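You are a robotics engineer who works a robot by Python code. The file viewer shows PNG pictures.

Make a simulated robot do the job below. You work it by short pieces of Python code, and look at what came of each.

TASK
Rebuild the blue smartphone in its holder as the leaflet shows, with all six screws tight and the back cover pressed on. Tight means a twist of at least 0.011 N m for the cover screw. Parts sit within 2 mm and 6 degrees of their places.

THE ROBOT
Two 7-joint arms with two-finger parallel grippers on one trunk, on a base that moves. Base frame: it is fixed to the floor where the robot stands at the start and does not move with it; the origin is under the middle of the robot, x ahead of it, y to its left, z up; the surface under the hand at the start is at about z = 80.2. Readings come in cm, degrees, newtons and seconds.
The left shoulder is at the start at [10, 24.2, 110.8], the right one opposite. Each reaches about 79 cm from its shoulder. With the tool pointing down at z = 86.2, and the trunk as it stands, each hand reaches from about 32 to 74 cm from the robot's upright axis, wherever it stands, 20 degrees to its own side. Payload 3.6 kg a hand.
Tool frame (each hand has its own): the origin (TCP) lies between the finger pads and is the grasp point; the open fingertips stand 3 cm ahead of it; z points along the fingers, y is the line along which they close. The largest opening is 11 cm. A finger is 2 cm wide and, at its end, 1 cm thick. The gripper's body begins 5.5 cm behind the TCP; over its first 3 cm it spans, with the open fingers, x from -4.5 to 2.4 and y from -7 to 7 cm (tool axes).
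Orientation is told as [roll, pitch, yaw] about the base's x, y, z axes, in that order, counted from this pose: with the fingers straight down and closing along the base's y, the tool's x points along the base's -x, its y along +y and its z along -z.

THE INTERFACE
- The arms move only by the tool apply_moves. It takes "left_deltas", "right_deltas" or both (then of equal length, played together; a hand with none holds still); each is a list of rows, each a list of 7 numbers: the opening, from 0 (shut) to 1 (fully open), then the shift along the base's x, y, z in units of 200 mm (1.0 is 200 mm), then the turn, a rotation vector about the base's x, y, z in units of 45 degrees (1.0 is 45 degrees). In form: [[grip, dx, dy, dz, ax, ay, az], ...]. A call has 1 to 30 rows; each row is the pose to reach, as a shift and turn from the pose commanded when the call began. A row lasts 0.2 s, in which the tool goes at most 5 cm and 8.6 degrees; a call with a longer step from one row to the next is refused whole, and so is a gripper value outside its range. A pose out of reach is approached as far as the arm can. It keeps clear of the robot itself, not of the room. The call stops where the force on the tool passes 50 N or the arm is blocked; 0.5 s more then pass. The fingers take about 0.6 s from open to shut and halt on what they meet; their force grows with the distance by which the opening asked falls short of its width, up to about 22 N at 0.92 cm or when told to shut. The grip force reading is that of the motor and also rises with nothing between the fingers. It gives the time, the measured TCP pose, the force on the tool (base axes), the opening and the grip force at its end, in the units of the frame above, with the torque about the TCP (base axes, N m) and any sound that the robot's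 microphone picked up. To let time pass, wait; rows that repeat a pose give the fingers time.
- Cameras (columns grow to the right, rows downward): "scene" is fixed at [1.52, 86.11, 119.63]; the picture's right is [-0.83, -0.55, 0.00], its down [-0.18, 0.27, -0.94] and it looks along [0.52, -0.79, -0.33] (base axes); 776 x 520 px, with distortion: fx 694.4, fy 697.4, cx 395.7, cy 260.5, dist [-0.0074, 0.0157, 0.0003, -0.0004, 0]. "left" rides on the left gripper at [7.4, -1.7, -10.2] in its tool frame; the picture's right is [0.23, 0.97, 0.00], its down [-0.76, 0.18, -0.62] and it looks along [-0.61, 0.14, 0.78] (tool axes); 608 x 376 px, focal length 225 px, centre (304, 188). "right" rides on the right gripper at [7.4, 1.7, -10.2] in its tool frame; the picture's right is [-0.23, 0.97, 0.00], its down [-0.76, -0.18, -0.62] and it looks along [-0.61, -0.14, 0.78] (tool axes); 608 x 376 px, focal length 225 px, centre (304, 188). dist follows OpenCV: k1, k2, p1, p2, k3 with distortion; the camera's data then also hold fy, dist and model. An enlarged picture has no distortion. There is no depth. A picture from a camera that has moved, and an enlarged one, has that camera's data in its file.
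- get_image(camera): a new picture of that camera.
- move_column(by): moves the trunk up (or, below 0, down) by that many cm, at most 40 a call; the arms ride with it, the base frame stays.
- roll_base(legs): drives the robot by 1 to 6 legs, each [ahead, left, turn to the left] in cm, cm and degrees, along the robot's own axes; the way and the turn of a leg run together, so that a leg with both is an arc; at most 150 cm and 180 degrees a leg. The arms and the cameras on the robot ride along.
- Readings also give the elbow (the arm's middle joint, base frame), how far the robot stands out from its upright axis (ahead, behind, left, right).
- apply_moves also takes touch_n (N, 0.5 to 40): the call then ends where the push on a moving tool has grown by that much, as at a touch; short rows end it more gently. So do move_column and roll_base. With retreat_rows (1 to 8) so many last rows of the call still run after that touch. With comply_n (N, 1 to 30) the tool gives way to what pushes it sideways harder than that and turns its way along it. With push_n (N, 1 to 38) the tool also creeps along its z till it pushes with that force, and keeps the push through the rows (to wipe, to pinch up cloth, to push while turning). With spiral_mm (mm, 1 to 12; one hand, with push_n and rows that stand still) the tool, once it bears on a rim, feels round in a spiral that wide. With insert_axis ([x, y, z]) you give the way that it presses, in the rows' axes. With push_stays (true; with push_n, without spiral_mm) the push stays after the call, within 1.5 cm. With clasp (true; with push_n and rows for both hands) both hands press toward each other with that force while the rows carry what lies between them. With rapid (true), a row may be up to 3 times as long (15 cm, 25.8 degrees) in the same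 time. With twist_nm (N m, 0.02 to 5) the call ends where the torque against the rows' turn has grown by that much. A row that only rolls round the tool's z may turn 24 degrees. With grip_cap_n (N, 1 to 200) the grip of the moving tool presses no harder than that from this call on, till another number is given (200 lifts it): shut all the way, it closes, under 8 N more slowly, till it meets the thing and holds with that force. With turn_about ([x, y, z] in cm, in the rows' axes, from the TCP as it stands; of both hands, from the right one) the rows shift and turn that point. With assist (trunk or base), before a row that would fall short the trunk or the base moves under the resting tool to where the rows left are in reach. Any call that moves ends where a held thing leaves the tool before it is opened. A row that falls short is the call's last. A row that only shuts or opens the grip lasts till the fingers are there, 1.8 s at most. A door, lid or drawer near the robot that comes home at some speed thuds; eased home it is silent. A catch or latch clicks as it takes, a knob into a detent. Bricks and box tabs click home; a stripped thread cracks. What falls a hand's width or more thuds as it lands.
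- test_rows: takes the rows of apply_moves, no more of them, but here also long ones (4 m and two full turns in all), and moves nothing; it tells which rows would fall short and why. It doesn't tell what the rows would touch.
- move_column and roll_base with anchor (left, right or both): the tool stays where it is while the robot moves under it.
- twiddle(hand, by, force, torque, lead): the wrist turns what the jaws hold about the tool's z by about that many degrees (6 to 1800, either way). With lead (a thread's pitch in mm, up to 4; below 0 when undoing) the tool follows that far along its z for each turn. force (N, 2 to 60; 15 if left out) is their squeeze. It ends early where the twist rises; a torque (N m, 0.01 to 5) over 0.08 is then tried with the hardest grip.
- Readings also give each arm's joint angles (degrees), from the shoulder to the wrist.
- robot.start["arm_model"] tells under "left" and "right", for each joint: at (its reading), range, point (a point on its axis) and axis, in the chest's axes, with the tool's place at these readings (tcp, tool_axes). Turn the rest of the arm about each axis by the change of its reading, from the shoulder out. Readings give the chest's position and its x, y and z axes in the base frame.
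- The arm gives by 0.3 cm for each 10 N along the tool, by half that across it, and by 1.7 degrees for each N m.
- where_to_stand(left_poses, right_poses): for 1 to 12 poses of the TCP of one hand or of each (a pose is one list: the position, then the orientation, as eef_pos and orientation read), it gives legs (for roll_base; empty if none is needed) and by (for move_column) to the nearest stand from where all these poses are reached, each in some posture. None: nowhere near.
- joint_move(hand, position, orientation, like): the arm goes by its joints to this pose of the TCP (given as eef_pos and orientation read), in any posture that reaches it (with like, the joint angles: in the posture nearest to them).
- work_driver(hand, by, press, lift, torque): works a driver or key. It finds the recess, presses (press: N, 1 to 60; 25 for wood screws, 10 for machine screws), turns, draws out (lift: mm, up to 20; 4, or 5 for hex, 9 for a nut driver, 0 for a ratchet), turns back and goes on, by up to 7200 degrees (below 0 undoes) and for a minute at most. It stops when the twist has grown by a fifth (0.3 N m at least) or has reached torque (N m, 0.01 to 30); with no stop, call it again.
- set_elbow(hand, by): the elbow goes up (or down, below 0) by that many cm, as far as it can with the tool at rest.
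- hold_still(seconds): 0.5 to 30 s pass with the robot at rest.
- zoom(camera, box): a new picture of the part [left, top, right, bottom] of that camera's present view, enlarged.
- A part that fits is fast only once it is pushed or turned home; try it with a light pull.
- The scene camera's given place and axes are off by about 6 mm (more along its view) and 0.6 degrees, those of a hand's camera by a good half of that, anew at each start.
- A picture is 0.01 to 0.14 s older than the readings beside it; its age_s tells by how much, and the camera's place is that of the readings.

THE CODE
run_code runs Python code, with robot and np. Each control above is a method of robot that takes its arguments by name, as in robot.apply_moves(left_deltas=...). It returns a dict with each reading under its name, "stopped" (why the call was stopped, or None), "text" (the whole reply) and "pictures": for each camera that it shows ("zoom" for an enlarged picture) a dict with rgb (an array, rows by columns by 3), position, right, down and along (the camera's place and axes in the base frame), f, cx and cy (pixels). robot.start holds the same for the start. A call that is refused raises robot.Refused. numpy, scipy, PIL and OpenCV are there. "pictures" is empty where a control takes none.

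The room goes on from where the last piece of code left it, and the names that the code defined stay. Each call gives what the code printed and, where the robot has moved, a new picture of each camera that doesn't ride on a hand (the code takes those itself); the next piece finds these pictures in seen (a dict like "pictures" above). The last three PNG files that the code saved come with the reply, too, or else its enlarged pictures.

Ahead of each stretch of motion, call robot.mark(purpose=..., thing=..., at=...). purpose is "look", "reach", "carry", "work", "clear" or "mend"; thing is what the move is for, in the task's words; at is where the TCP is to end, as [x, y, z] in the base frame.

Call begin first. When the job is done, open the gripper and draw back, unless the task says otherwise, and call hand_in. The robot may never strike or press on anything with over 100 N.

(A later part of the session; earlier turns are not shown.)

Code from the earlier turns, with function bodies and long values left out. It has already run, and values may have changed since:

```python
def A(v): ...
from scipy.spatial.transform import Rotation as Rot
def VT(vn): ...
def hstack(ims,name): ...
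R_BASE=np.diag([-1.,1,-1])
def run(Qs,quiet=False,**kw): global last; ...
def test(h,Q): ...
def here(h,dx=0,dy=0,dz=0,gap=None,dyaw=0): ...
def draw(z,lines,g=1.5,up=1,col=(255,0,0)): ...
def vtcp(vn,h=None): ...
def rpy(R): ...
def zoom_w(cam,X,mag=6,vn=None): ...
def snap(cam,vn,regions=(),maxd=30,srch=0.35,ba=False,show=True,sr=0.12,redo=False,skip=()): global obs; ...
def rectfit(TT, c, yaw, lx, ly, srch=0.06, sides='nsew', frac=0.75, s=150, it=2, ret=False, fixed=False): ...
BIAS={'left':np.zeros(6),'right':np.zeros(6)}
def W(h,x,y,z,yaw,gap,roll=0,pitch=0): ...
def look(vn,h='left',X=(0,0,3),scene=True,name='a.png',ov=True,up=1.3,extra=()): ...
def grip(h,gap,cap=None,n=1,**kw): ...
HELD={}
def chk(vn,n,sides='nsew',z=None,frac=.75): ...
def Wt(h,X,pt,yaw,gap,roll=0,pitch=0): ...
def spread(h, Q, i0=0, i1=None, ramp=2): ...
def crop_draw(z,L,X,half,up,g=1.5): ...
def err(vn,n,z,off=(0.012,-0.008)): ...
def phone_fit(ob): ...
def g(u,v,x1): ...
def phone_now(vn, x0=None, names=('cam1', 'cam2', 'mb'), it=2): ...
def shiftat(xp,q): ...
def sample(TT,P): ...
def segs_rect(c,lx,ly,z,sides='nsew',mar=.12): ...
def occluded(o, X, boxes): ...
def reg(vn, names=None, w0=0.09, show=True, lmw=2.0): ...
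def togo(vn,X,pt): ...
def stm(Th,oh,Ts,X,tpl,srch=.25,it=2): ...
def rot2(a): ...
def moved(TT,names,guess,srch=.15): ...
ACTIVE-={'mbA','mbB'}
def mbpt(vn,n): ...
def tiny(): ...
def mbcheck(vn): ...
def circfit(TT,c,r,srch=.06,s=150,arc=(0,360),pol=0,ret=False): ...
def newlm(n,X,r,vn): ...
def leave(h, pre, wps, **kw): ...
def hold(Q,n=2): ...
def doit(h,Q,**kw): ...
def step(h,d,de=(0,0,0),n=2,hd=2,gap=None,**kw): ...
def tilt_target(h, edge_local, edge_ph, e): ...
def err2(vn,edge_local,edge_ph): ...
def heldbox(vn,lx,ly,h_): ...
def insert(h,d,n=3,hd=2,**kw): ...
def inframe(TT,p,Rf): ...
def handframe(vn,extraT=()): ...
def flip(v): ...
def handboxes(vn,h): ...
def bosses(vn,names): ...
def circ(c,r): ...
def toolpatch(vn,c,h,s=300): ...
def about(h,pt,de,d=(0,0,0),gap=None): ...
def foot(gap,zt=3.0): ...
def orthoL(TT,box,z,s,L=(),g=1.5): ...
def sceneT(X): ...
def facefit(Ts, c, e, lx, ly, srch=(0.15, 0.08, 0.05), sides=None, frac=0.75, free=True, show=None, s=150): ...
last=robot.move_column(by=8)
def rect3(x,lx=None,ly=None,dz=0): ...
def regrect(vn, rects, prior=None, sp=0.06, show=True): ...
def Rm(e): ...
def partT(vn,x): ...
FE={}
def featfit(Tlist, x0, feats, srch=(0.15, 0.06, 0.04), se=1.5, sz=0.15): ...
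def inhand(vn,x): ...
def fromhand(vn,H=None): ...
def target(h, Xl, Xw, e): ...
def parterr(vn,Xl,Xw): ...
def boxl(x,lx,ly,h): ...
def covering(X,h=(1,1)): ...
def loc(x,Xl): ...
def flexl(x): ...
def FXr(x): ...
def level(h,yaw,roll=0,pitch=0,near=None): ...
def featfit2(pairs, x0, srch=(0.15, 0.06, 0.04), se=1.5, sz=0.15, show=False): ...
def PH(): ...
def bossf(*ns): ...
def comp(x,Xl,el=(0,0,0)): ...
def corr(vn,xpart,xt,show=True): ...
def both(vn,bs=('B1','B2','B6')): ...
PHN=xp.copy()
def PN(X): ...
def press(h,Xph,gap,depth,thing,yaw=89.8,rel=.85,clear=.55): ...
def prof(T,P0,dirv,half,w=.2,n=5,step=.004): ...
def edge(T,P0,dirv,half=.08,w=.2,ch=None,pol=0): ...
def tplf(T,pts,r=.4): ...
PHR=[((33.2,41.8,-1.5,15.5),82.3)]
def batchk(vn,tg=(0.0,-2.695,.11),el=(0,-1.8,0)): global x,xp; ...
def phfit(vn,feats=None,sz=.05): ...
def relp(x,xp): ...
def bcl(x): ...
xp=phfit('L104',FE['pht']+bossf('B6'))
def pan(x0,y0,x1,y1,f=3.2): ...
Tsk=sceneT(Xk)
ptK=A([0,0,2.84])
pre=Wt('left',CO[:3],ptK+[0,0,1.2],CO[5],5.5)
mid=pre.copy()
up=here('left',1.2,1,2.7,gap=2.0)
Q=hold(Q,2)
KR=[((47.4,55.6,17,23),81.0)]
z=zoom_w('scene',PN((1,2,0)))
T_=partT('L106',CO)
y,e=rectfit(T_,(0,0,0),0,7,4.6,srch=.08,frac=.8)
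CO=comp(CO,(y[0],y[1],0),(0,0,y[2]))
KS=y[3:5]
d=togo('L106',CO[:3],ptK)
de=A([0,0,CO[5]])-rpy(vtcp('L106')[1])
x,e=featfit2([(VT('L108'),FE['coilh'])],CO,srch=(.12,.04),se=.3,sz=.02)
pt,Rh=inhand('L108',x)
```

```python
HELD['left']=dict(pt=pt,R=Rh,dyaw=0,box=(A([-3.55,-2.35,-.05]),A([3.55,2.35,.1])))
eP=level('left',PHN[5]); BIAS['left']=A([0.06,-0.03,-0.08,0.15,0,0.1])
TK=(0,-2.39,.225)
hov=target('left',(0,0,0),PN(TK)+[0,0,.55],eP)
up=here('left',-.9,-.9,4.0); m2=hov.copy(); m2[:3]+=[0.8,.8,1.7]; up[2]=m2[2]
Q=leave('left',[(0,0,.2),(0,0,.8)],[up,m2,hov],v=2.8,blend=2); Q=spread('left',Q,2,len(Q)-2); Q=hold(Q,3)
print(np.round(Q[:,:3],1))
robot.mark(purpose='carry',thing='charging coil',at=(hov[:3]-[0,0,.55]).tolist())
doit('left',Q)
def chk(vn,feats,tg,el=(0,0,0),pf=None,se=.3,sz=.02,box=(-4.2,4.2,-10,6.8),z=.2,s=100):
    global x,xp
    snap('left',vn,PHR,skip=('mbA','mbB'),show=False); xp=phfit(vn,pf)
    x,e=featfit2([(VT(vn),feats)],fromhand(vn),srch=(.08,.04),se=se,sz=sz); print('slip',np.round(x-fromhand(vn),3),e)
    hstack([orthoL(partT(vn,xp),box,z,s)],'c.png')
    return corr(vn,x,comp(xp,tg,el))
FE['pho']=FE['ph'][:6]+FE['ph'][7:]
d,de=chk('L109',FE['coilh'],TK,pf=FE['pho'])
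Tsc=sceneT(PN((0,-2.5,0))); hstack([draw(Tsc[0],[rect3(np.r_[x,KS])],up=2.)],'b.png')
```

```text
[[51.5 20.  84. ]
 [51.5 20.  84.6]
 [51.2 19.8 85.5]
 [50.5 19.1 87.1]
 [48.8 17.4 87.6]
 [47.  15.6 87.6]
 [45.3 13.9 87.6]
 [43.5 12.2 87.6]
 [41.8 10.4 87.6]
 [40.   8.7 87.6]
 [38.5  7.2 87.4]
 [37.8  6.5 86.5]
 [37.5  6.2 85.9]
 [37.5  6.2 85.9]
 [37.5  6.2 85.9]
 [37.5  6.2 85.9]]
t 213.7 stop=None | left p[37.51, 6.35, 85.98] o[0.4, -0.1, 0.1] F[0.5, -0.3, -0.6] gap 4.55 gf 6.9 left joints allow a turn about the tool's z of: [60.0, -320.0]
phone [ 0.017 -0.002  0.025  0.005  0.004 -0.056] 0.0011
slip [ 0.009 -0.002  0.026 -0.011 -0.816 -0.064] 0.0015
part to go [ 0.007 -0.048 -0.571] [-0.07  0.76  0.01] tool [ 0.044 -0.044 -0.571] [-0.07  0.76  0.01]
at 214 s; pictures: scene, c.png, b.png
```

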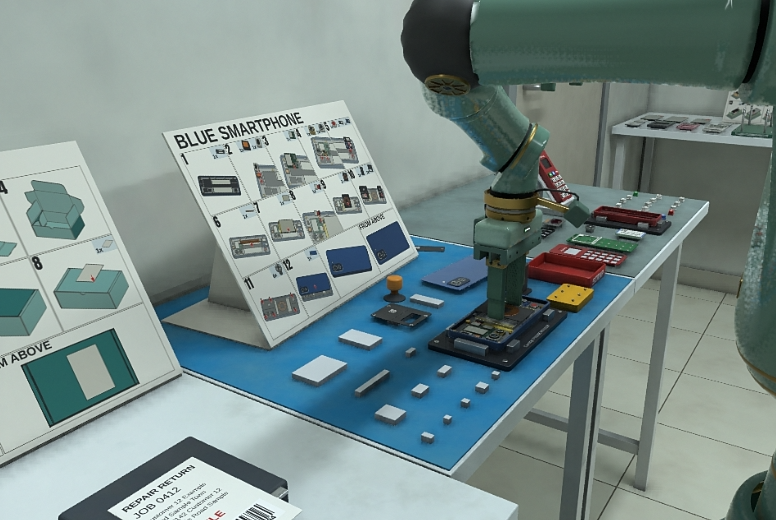

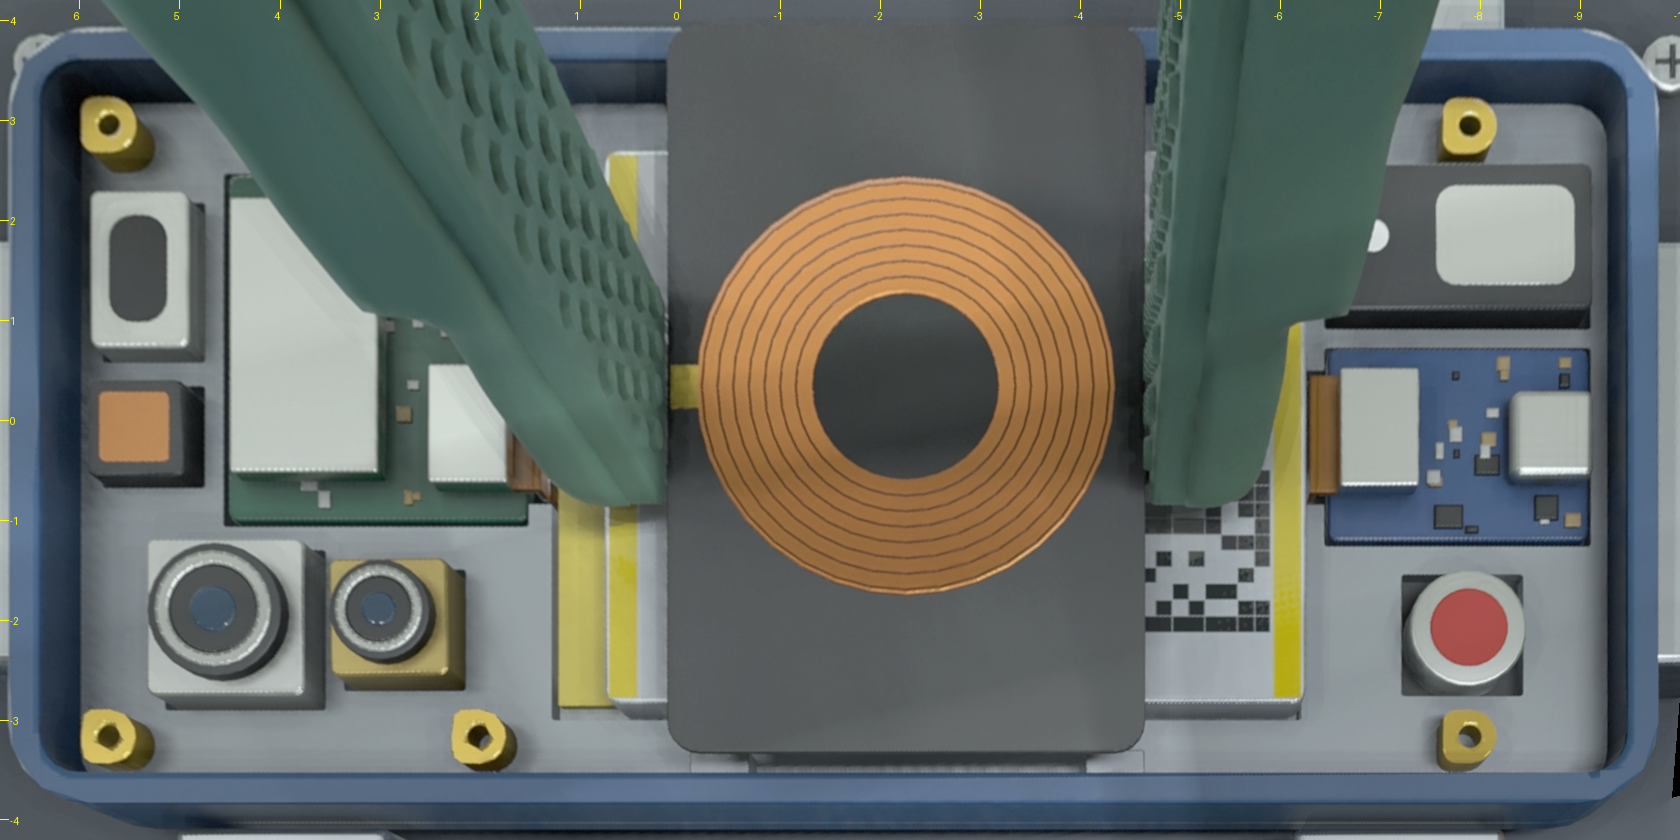

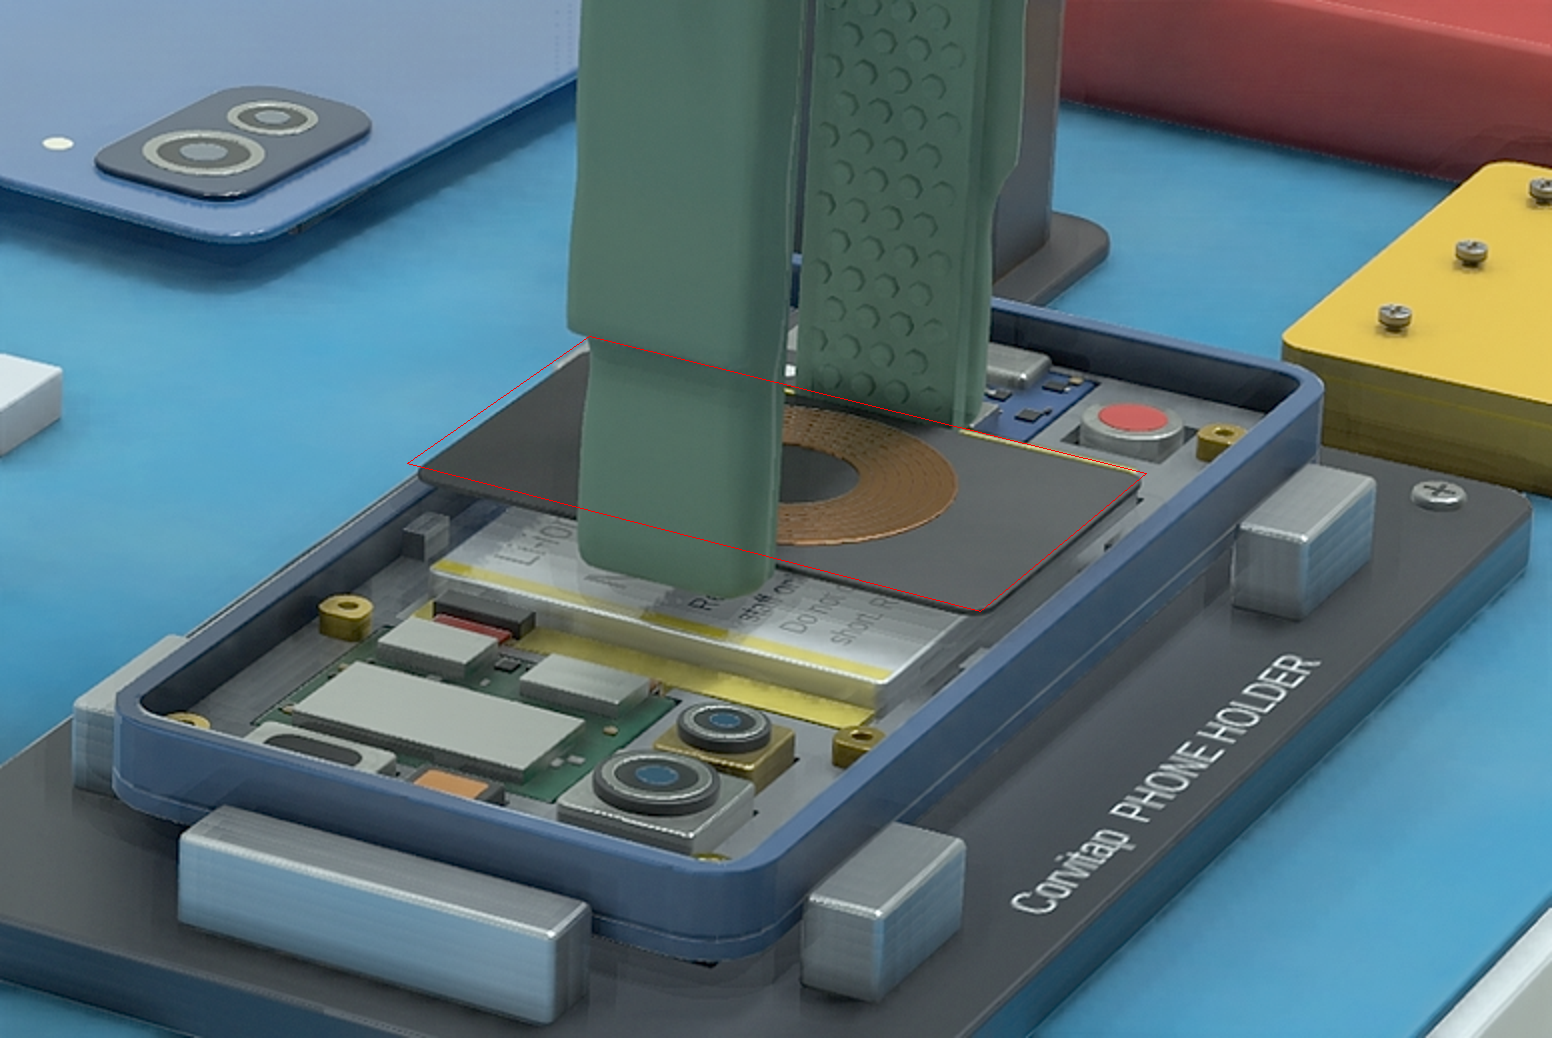

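```python
d,de=corr('L109',fromhand('L109'),comp(xp,TK))
step('left',d+[0,0,.22],de,n=2,hd=3)
FE['coilh']=[('c',A([0,0,0.02]),.89,1),('c',A([0.01,0,0.02]),1.996,-1),('r',A([0,0]),KS[0],KS[1],'s',.7),('r',A([-2.4,0]),1.6,KS[1],'ew',.9)]
d,de=chk('L110',FE['coilh'],TK,pf=FE['pho'],se=.1,sz=.01)
```

```text
part to go [ 0.016 -0.05  -0.545] [-0.08 -0.05 -0.06] tool [ 0.013 -0.046 -0.545] [-0.08 -0.05 -0.06]
t 214.9 stop=None | left p[37.64, 6.23, 85.66] o[0.4, -0.1, 0.1] F[1.1, 0.3, -0.5] gap 4.55 gf 6.8 left joints allow a turn about the tool's z of: [60.0, -320.0]
phone [ 0.013  0.001  0.031  0.009  0.004 -0.066] 0.0008
slip [ 0.003  0.     0.003 -0.002 -0.039  0.006] 0.0012
part to go [-0.036 -0.006 -0.242] [-0.09  0.02 -0.08] tool [-0.035 -0.001 -0.242] [-0.09  0.02 -0.08]
at 215 s; pictures: scene, c.png
```

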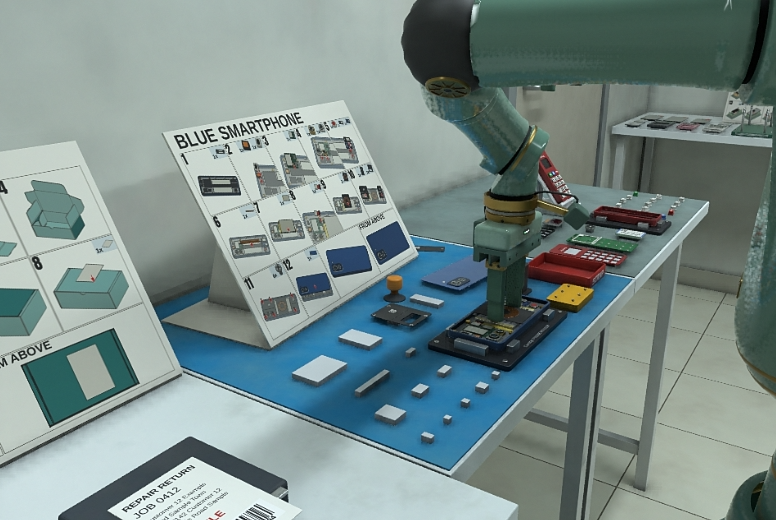

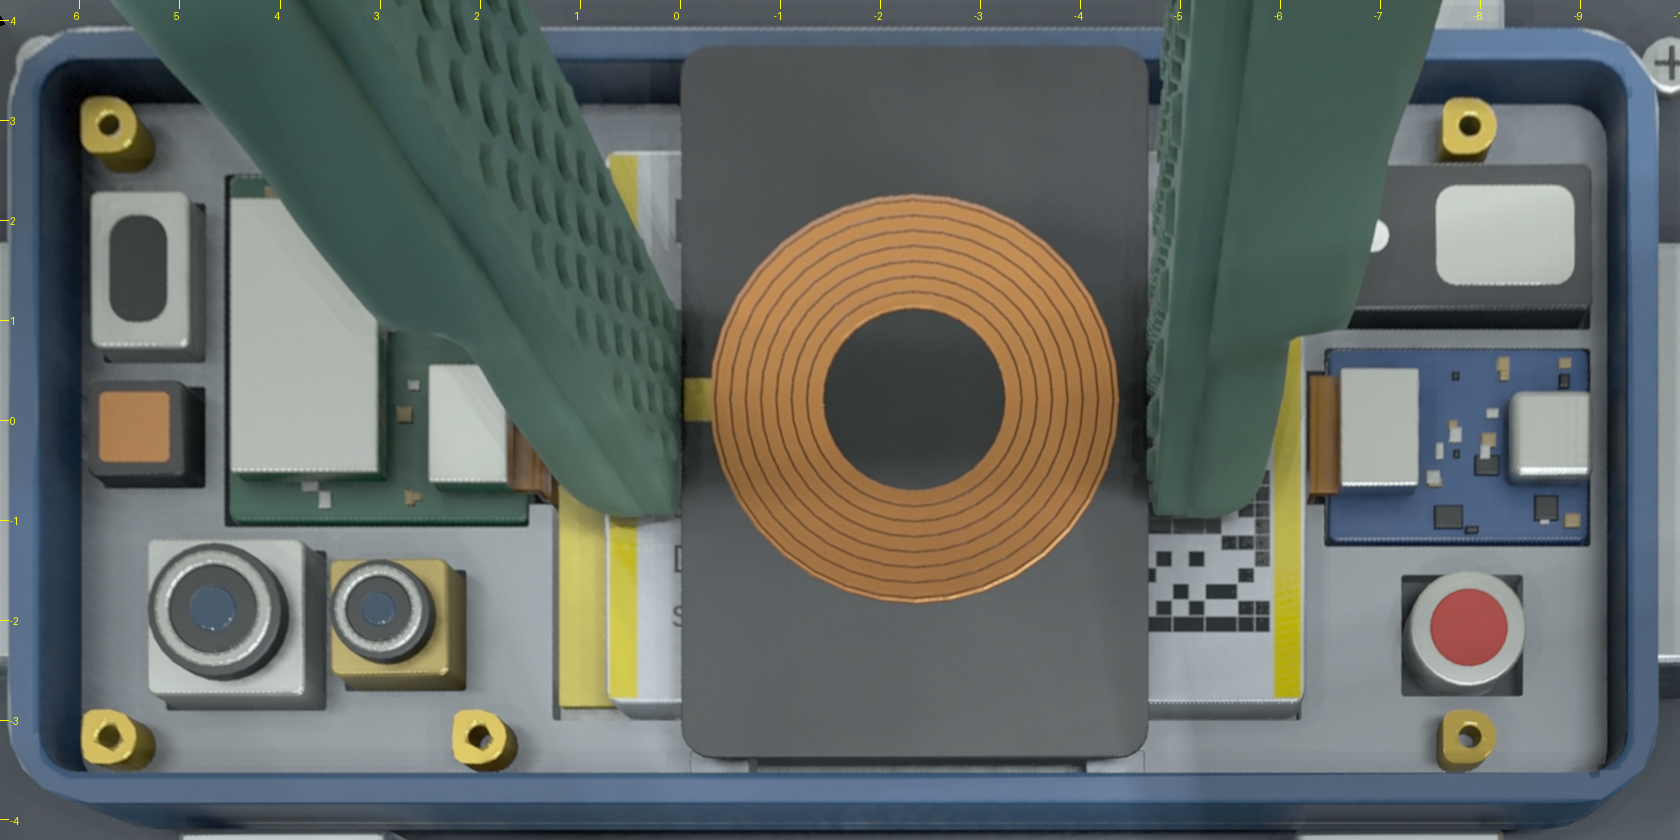

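```python
insert('left',(-0.035,0,-0.23),n=3,hd=3)
d,de=chk('L111',FE['coilh'],TK,pf=FE['pho'],se=.5,sz=.02)
```

```text
t 216.4 stop=None | left p[37.54, 6.34, 85.44] o[0.3, -0.1, 0.1] F[1.1, 1.0, 1.7] gap 4.56 gf 5.8 left joints allow a turn about the tool's z of: [60.0, -320.0]
mean [0.76, 1.56, 2.05]
phone [ 0.013 -0.004  0.021  0.008  0.004 -0.055] 0.001
slip [-0.026 -0.006  0.049 -0.11  -1.305 -0.157] 0.0016
part to go [ 0.097  0.05  -0.09 ] [0.03 1.34 0.06] tool [ 0.162  0.048 -0.091] [0.03 1.34 0.06]
at 216 s; pictures: scene, c.png
```

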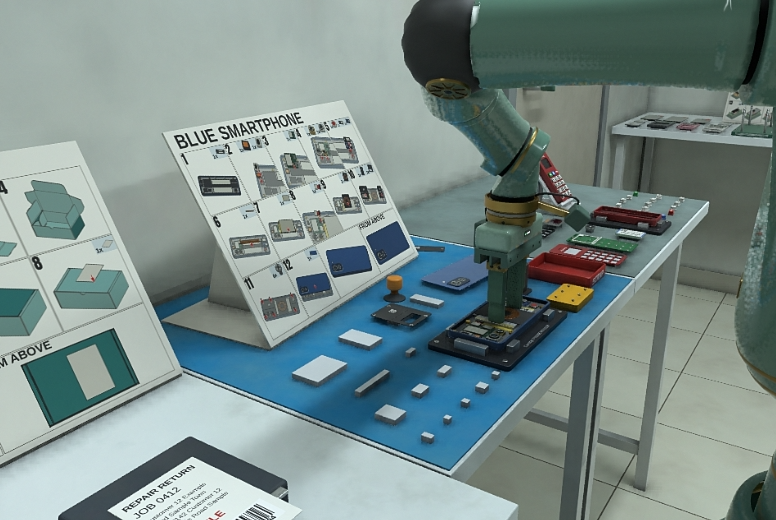

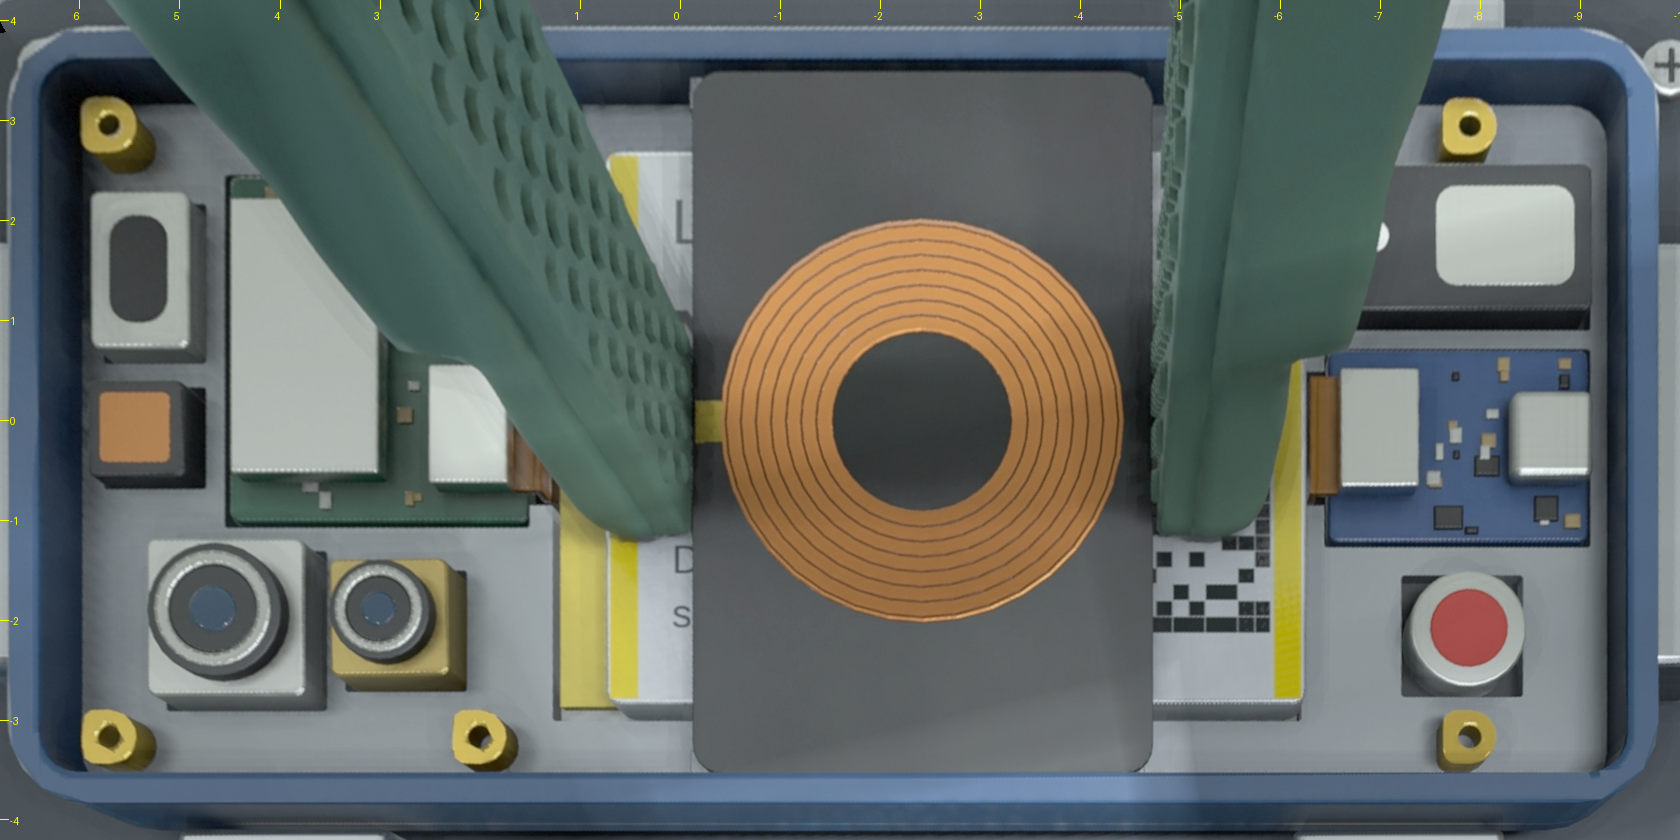

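```python
b=here('left',.04,.02,.04); c_=b.copy(); c_[6]=5.0
run({'left':A([b,b,b,c_,c_])}); print(last.get('left_mean force'))
snap('left','L112',PHR,skip=('mbA','mbB'),show=False); xp=phfit('L112',FE['pho'])
FE['coilp']=[FE['coilh'][0],FE['coilh'][1],('r',A([0,0]),KS[0],KS[1],'n',.7),('r',A([-2.2,0]),1.6,KS[1],'ew',.9)]
x,e=featfit2([(VT('L112'),FE['coilp'])],comp(xp,(0,-2.39,.11)),srch=(.12,.04),se=.5,sz=.05); print(np.round(relp(x,xp),3),e)
hstack([orthoL(partT('L112',xp),(-4.2,4.2,-10,6.8),.11,100)],'c.png')
```

```text
t 217.5 stop=None | left p[37.57, 6.38, 85.45] o[0.2, 0.1, 0.0] F[1.0, 0.3, 0.5] gap 5.07 gf 0.0 left joints allow a turn about the tool's z of: [60.0, -320.0]
[0.01, -0.07, 0.28]
phone [ 0.012 -0.004  0.021  0.009  0.004 -0.048] 0.0009
[-0.014 -2.453  0.16   0.112 -0.1    0.075] 0.0006
at 218 s; pictures: scene, c.png
```

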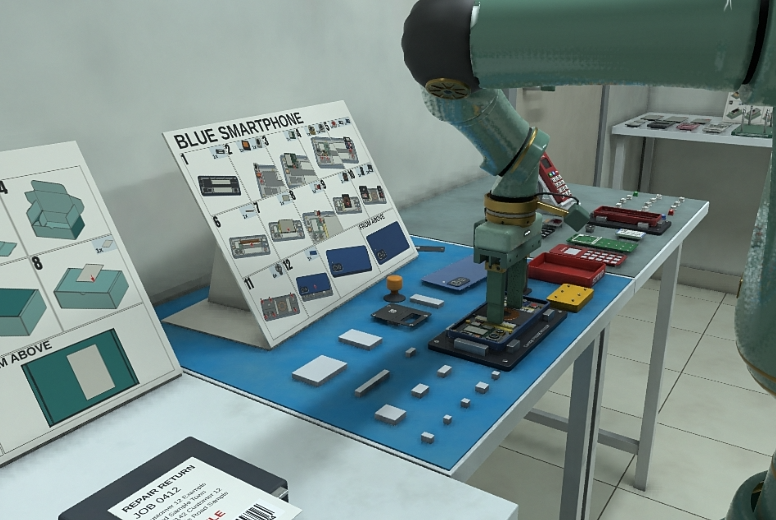

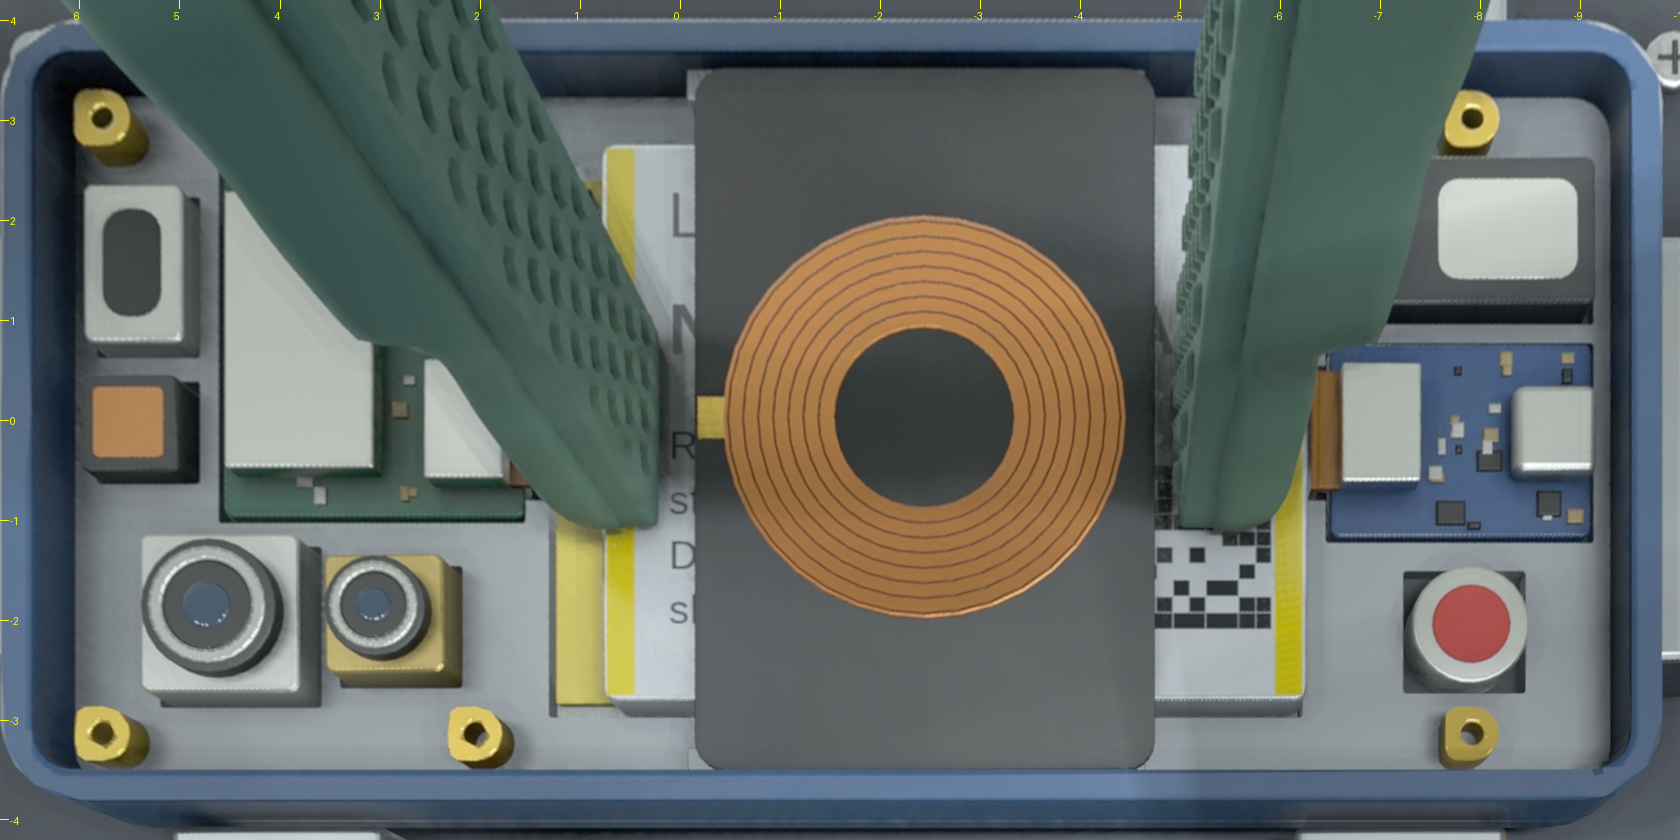

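```python
HELD.pop('left'); robot.mark(purpose='work',thing='charging coil',at=PN((0,-2.4,3.2)).tolist())
top=W('left',*PN((0,-2.4,3.03+.18+.45)),PHN[5],2.2); u=top.copy(); u[6]=5.0
Q=A([here('left',0,0,.3),u,top,top]+[top-[0,0,z,0,0,0,0] for z in (.2,.45,.65,.85,.95,.95,.95)])
doit('left',Q,grip_cap_n=200); print(last.get('left_mean force'),last['left_ft_torque'],'HEARD',last.get('heard'))
snap('left','L113',PHR,skip=('mbA','mbB'),show=False); xp=phfit('L113',FE['pho'])
x,e=featfit2([(VT('L113'),[('c',A([0.01,0,0.02]),1.996,-1,(140,220)),('r',A([0,0]),KS[0],KS[1],'n',.2),('r',A([-2.4,0]),1.4,KS[1],'ew',.9)])],comp(xp,(0,-2.42,.15)),srch=(.1,.04),se=.1,sz=.02); print(np.round(relp(x,xp),3),e)
Xt=A([51,11.4,81.01]); Tst=sceneT(Xt); bx=(47,55,7.6,14.4)
hstack([orthoL(VT('L0'),bx,81.01,90),orthoL(Tst,bx,81.01,90),orthoL(VT('L106'),bx,81.01,90)],'c.png'); print(covering(Xt,(3.4,2.6)))
```

```text
t 220.3 stop=None | left p[37.61, 6.24, 85.46] o[0.3, 0.0, 0.1] F[-0.2, 4.6, 10.5] gap 2.12 gf 0.0 left joints allow a turn about the tool's z of: [60.0, -320.0] heard: snap
[-0.24, 3.61, 12.0] [0.06, 0.05, 0.01] HEARD snap
phone [ 0.008  0.004  0.019  0.002  0.005 -0.037] 0.0009
[-0.009 -2.425  0.157 -0.    -0.039 -0.071] 0.0012
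[('L0', [27.0, 21.0, 124.0]), ('R0', [40.0, -6.0, 116.0]), ('L1', [22.0, 21.0, 124.0]), ('R1', [35.0, -6.0, 116.0]), ('L14', [41.0, 4.0, 96.0]), ('L15', [41.0, 4.0, 95.0]), ('L16', [41.0, 4.0, 95.0]), ('L17', [41.0, 4.0, 95.0]), ('L18', [41.0, 4.0, 95.0]), ('R2', [35.0, -6.0, 116.0]), ('L20', [39.0, 3.0, 96.0]), ('L21', [39.0, 3.0, 96.0]), ('L22', [39.0, 3.0, 96.0]), ('L23', [39.0, 2.0, 96.0]), ('L24', [39.0, 3.0, 96.0]), ('R3', [35.0, -6.0, 116.0]), ('L28', [40.0, 4.0, 97.0]), ('L29', [40.0, 4.0, 96.0]), ('L30', [40.0, 4.0, 96.0]), ('L31', [40.0, 4.0, 96.0]), ('L32', [40.0, 4.0, 96.0]), ('L70', [24.0, 19.0, 91.0]), ('L71', [24.0, 19.0, 90.0]), ('L72', [24.0, 19.0, 90.0]), ('L83', [39.0, 2.0, 97.0]), ('L84', [39.0, 2.0, 96.0]), ('L85', [39.0, 2.0, 96.0]), ('L86', [39.0, 2.0, 95.0]), ('L87', [39.0, 2.0, 96.0]), ('L106', [44.0, 18.0, 96.0]), ('L107', [44.0, 18.0, 94.0]), ('L108', [44.0, 18.0, 94.0])]
at 220 s; pictures: scene, c.png
```

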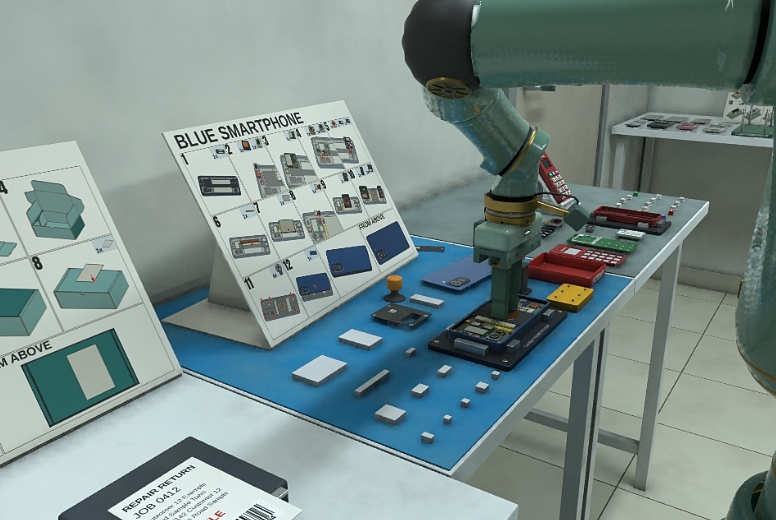

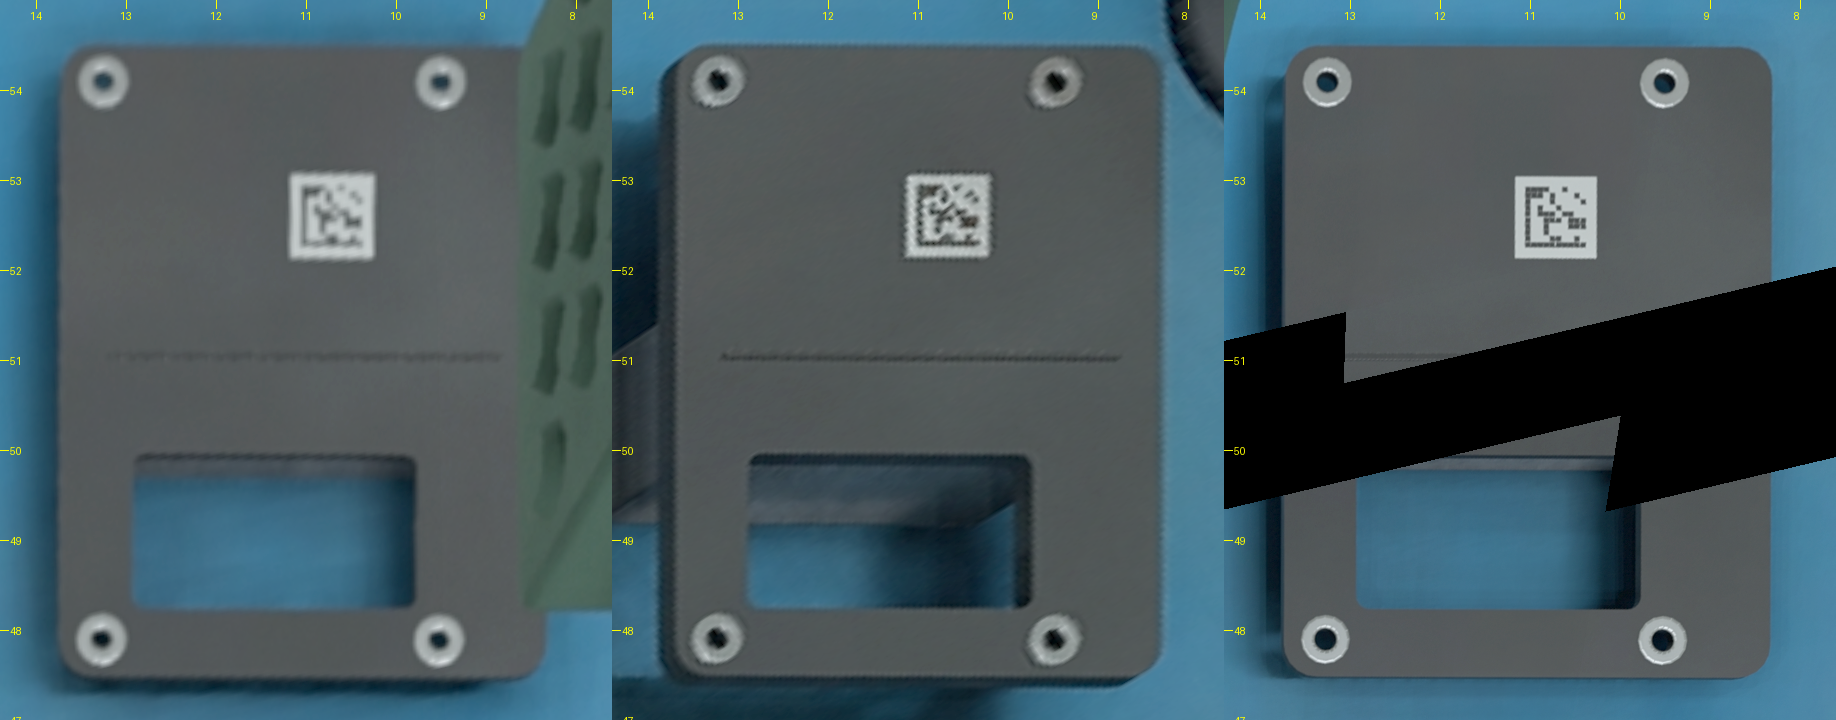

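```python
HO=[(3.1,1.875),(3.1,-1.875),(-3.1,1.875),(-3.1,-1.875)]
FE['tp']=[('c',A([a,b,0.01]),.27,-1) for a,b in HO]
TP,e=featfit2([(VT('L106'),FE['tp']),(VT('L87'),FE['tp']),(Tst,FE['tp']),(VT('L0'),FE['tp'])],A([50.98,11.385,81.0,0,0,-.15]),srch=(.08,.04),se=.1,sz=.1); print(np.round(TP,3),e)
T_=partT('L106',TP); print(rectfit(T_,(0,-.355,0),0,7,5.4,srch=.08,frac=.7),rectfit(T_,(1.6,-.68,0),0,.9,.9,srch=.08))
TP[3:5]=0; ptT=A([-2.075,0,2.85]); BIAS['left']=A([0.0,-0.02,-0.07,0.15,0,0.1])
pre=Wt('left',TP[:3],ptT+[0,0,1.2],90+TP[5],7.9)
mid=pre.copy(); mid[:3]+=[-1.2,-.3,2.5]
up=here('left',1.2,.3,2.8,gap=3.0)
Q=leave('left',[(0,0,.6),(0,0,1.3)],[up,mid,pre],nmin=15); Q=spread('left',Q,2,len(Q)-2)
Q=hold(Q,2); print(len(Q),np.round(Q[:,[0,1,2,5,6]],1)); print(test('left',Q))
```

```text
[ 5.0984e+01  1.1387e+01  8.1003e+01 -9.0000e-03  6.2000e-02 -1.8900e-01] 0.0032
(array([ 2.20318193e-03, -3.51618181e-01, -4.66134435e-02,  7.01660476e+00,
        5.44115102e+00]), np.float64(0.0008126889523412117)) (array([ 1.60735906, -0.67333521, -0.03873989,  0.91688265,  0.91446098]), np.float64(0.00027048543072308306))
20 [[37.6  6.2 85.6 -0.1  2.2]
 [37.6  6.2 86.3 -0.1  2.2]
 [38.3  6.3 87.2  3.4  2.7]
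 [39.3  6.6 87.7 10.3  3.2]
 [40.3  6.8 87.8 17.2  3.7]
 [41.2  7.  87.8 24.1  4.1]
 [42.   7.2 87.7 31.1  4.4]
 [42.9  7.4 87.7 38.   4.8]
 [43.7  7.6 87.7 44.9  5.2]
 [44.6  7.8 87.7 51.8  5.6]
 [45.4  8.  87.6 58.8  6. ]
 [46.3  8.2 87.6 65.7  6.3]
 [47.1  8.4 87.6 72.6  6.7]
 [48.   8.6 87.5 79.5  7.1]
 [48.9  8.8 87.4 86.4  7.5]
 [49.8  9.  87.  89.9  7.8]
 [50.6  9.2 85.7 89.9  7.9]
 [51.   9.3 85.  89.9  7.9]
 [51.   9.3 85.  89.9  7.9]
 [51.   9.3 85.  89.9  7.9]]
every row is in reach
at 220 s; pictures: scene
```

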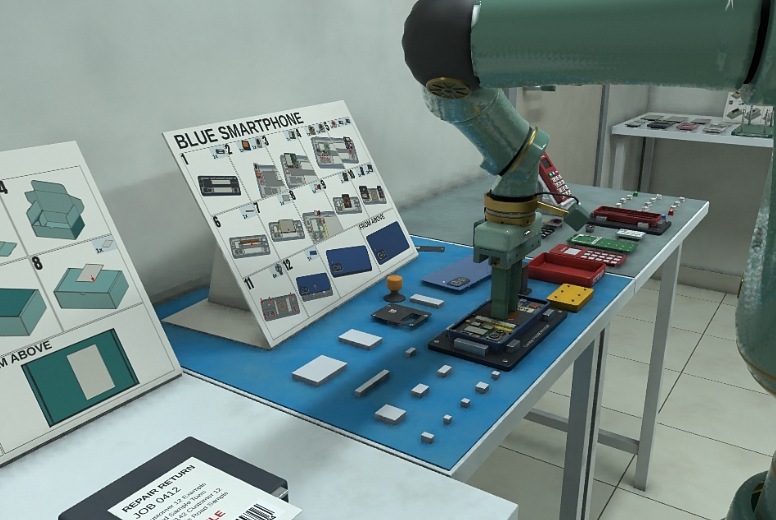

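```python
robot.mark(purpose='reach',thing='top plate',at=(pre[:3]-[0,0,1.2]).tolist())
doit('left',Q,grip_cap_n=200)
TR=[((47,55,7.6,14.4),81.0)]
snap('left','L114',TR)
TS=(7.01,5.43)
def tpl_(x): return [rect3(np.r_[comp(x,(0,-.352,0)),TS])]
x,e=featfit2([(VT('L114'),FE['tp'][1::2]+[('r',A([1.607,-.673]),.916,.915,'nsew',.7),('r',A([0,-.352]),*TS,'e',.7)])],TP,srch=(.08,.04),se=.1,sz=.01); print(np.round(x-TP,3),e)
d=togo('L114',x[:3],ptT); de=A([0,0,90+x[5]])-rpy(vtcp('L114')[1]); print(de)
hstack([orthoL(VT('L114'),bx,81.0,110)],'c.png')
look('L114',X=(0,0,4),extra=tpl_(x))
```

```text
t 224.7 stop=None | left p[51.0, 9.4, 84.95] o[0.2, 0.3, 89.9] F[-0.6, -0.7, 1.3] gap 7.85 gf 0.0 left joints allow a turn about the tool's z of: [110.0, -250.0]
L114 {'P1': 0.02, 'P2': 0.02, 'P3': 0.05, 'P4': 0.02} tcp [50.84   9.259 85.003] [ 0.19  0.25 89.83] minus cmd [-0.137 -0.033  0.02 ]
[-0.005  0.008  0.003  0.085 -0.017  0.032] 0.0032
in tool [-2.153 -0.146  3.987] to go [ 0.142  0.072 -1.138]
[-0.19326125 -0.24539143  0.00872987]
at 225 s; pictures: scene, c.png, a.png
```

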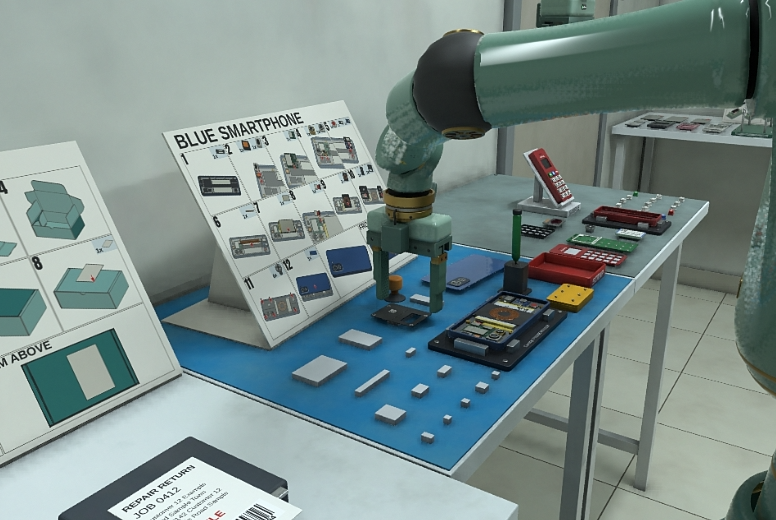

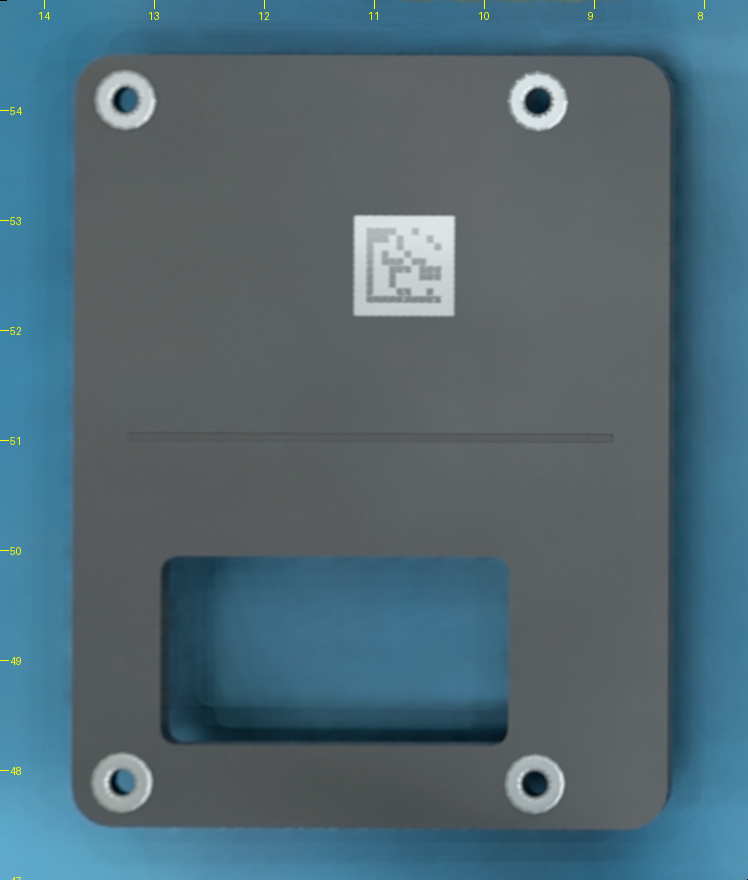

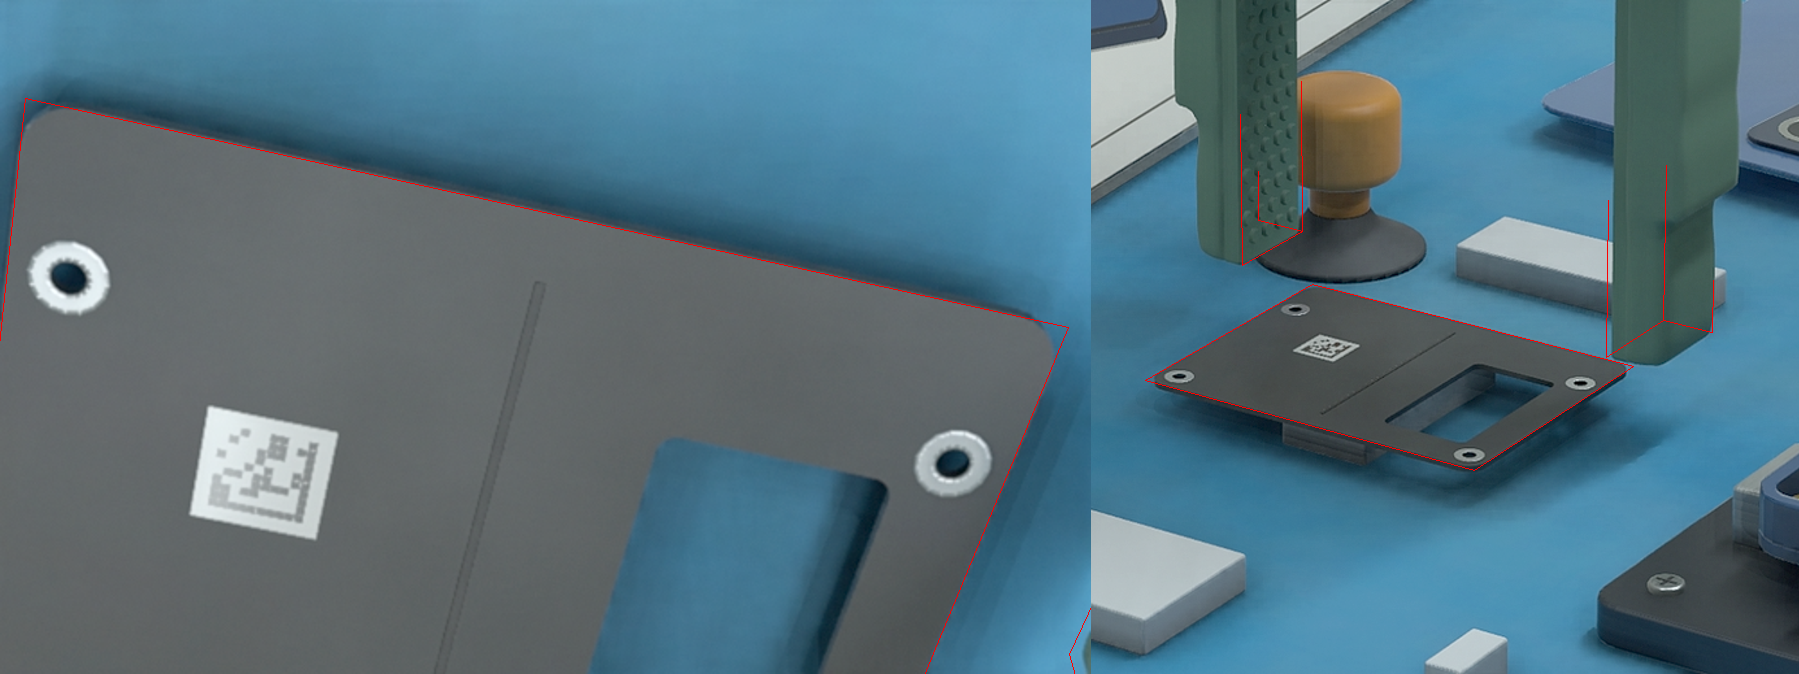

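```python
FE['tph']=FE['tp']+[('r',A([1.607,-.673]),.916,.915,'nsew',.7),('r',A([0,-.352]),*TS,'e',.7)]
step('left',d+[-.04,-.02,.03],de=de*[.7,.7,1],n=3,hd=3,gap=7.45)
snap('left','L115',TR)
x,e=featfit2([(VT('L115'),FE['tph'][1:2]+FE['tph'][3:])],TP,srch=(.08,.04),se=.1,sz=.01); print(np.round(x-TP,3),e)
togo('L115',x[:3],ptT); print(np.round(Rot.from_matrix(R_BASE@inhand('L115',x)[1]).as_euler('xyz',degrees=True),2))
hstack([orthoL(VT('L115'),bx,81.0,110)],'c.png')
```

```text
t 226.0 stop=None | left p[51.01, 9.31, 83.89] o[0.1, 0.0, 89.9] F[0.6, -0.8, 0.2] gap 7.49 gf 0.0 left joints allow a turn about the tool's z of: [110.0, -250.0]
L115 {'P1': 0.01, 'P2': 0.01, 'P3': 0.01, 'P4': 0.01} tcp [50.964  9.285 83.952] [-1.700e-01 -5.000e-02  8.984e+01] minus cmd [-0.115 -0.059  0.076]
[-0.006  0.007  0.005  0.098 -0.017  0.071] 0.0033
in tool [-2.105  0.     2.946] to go [ 0.     0.031 -0.096]
[ 4.000e-02  1.500e-01 -8.996e+01]
at 226 s; pictures: scene, c.png
```

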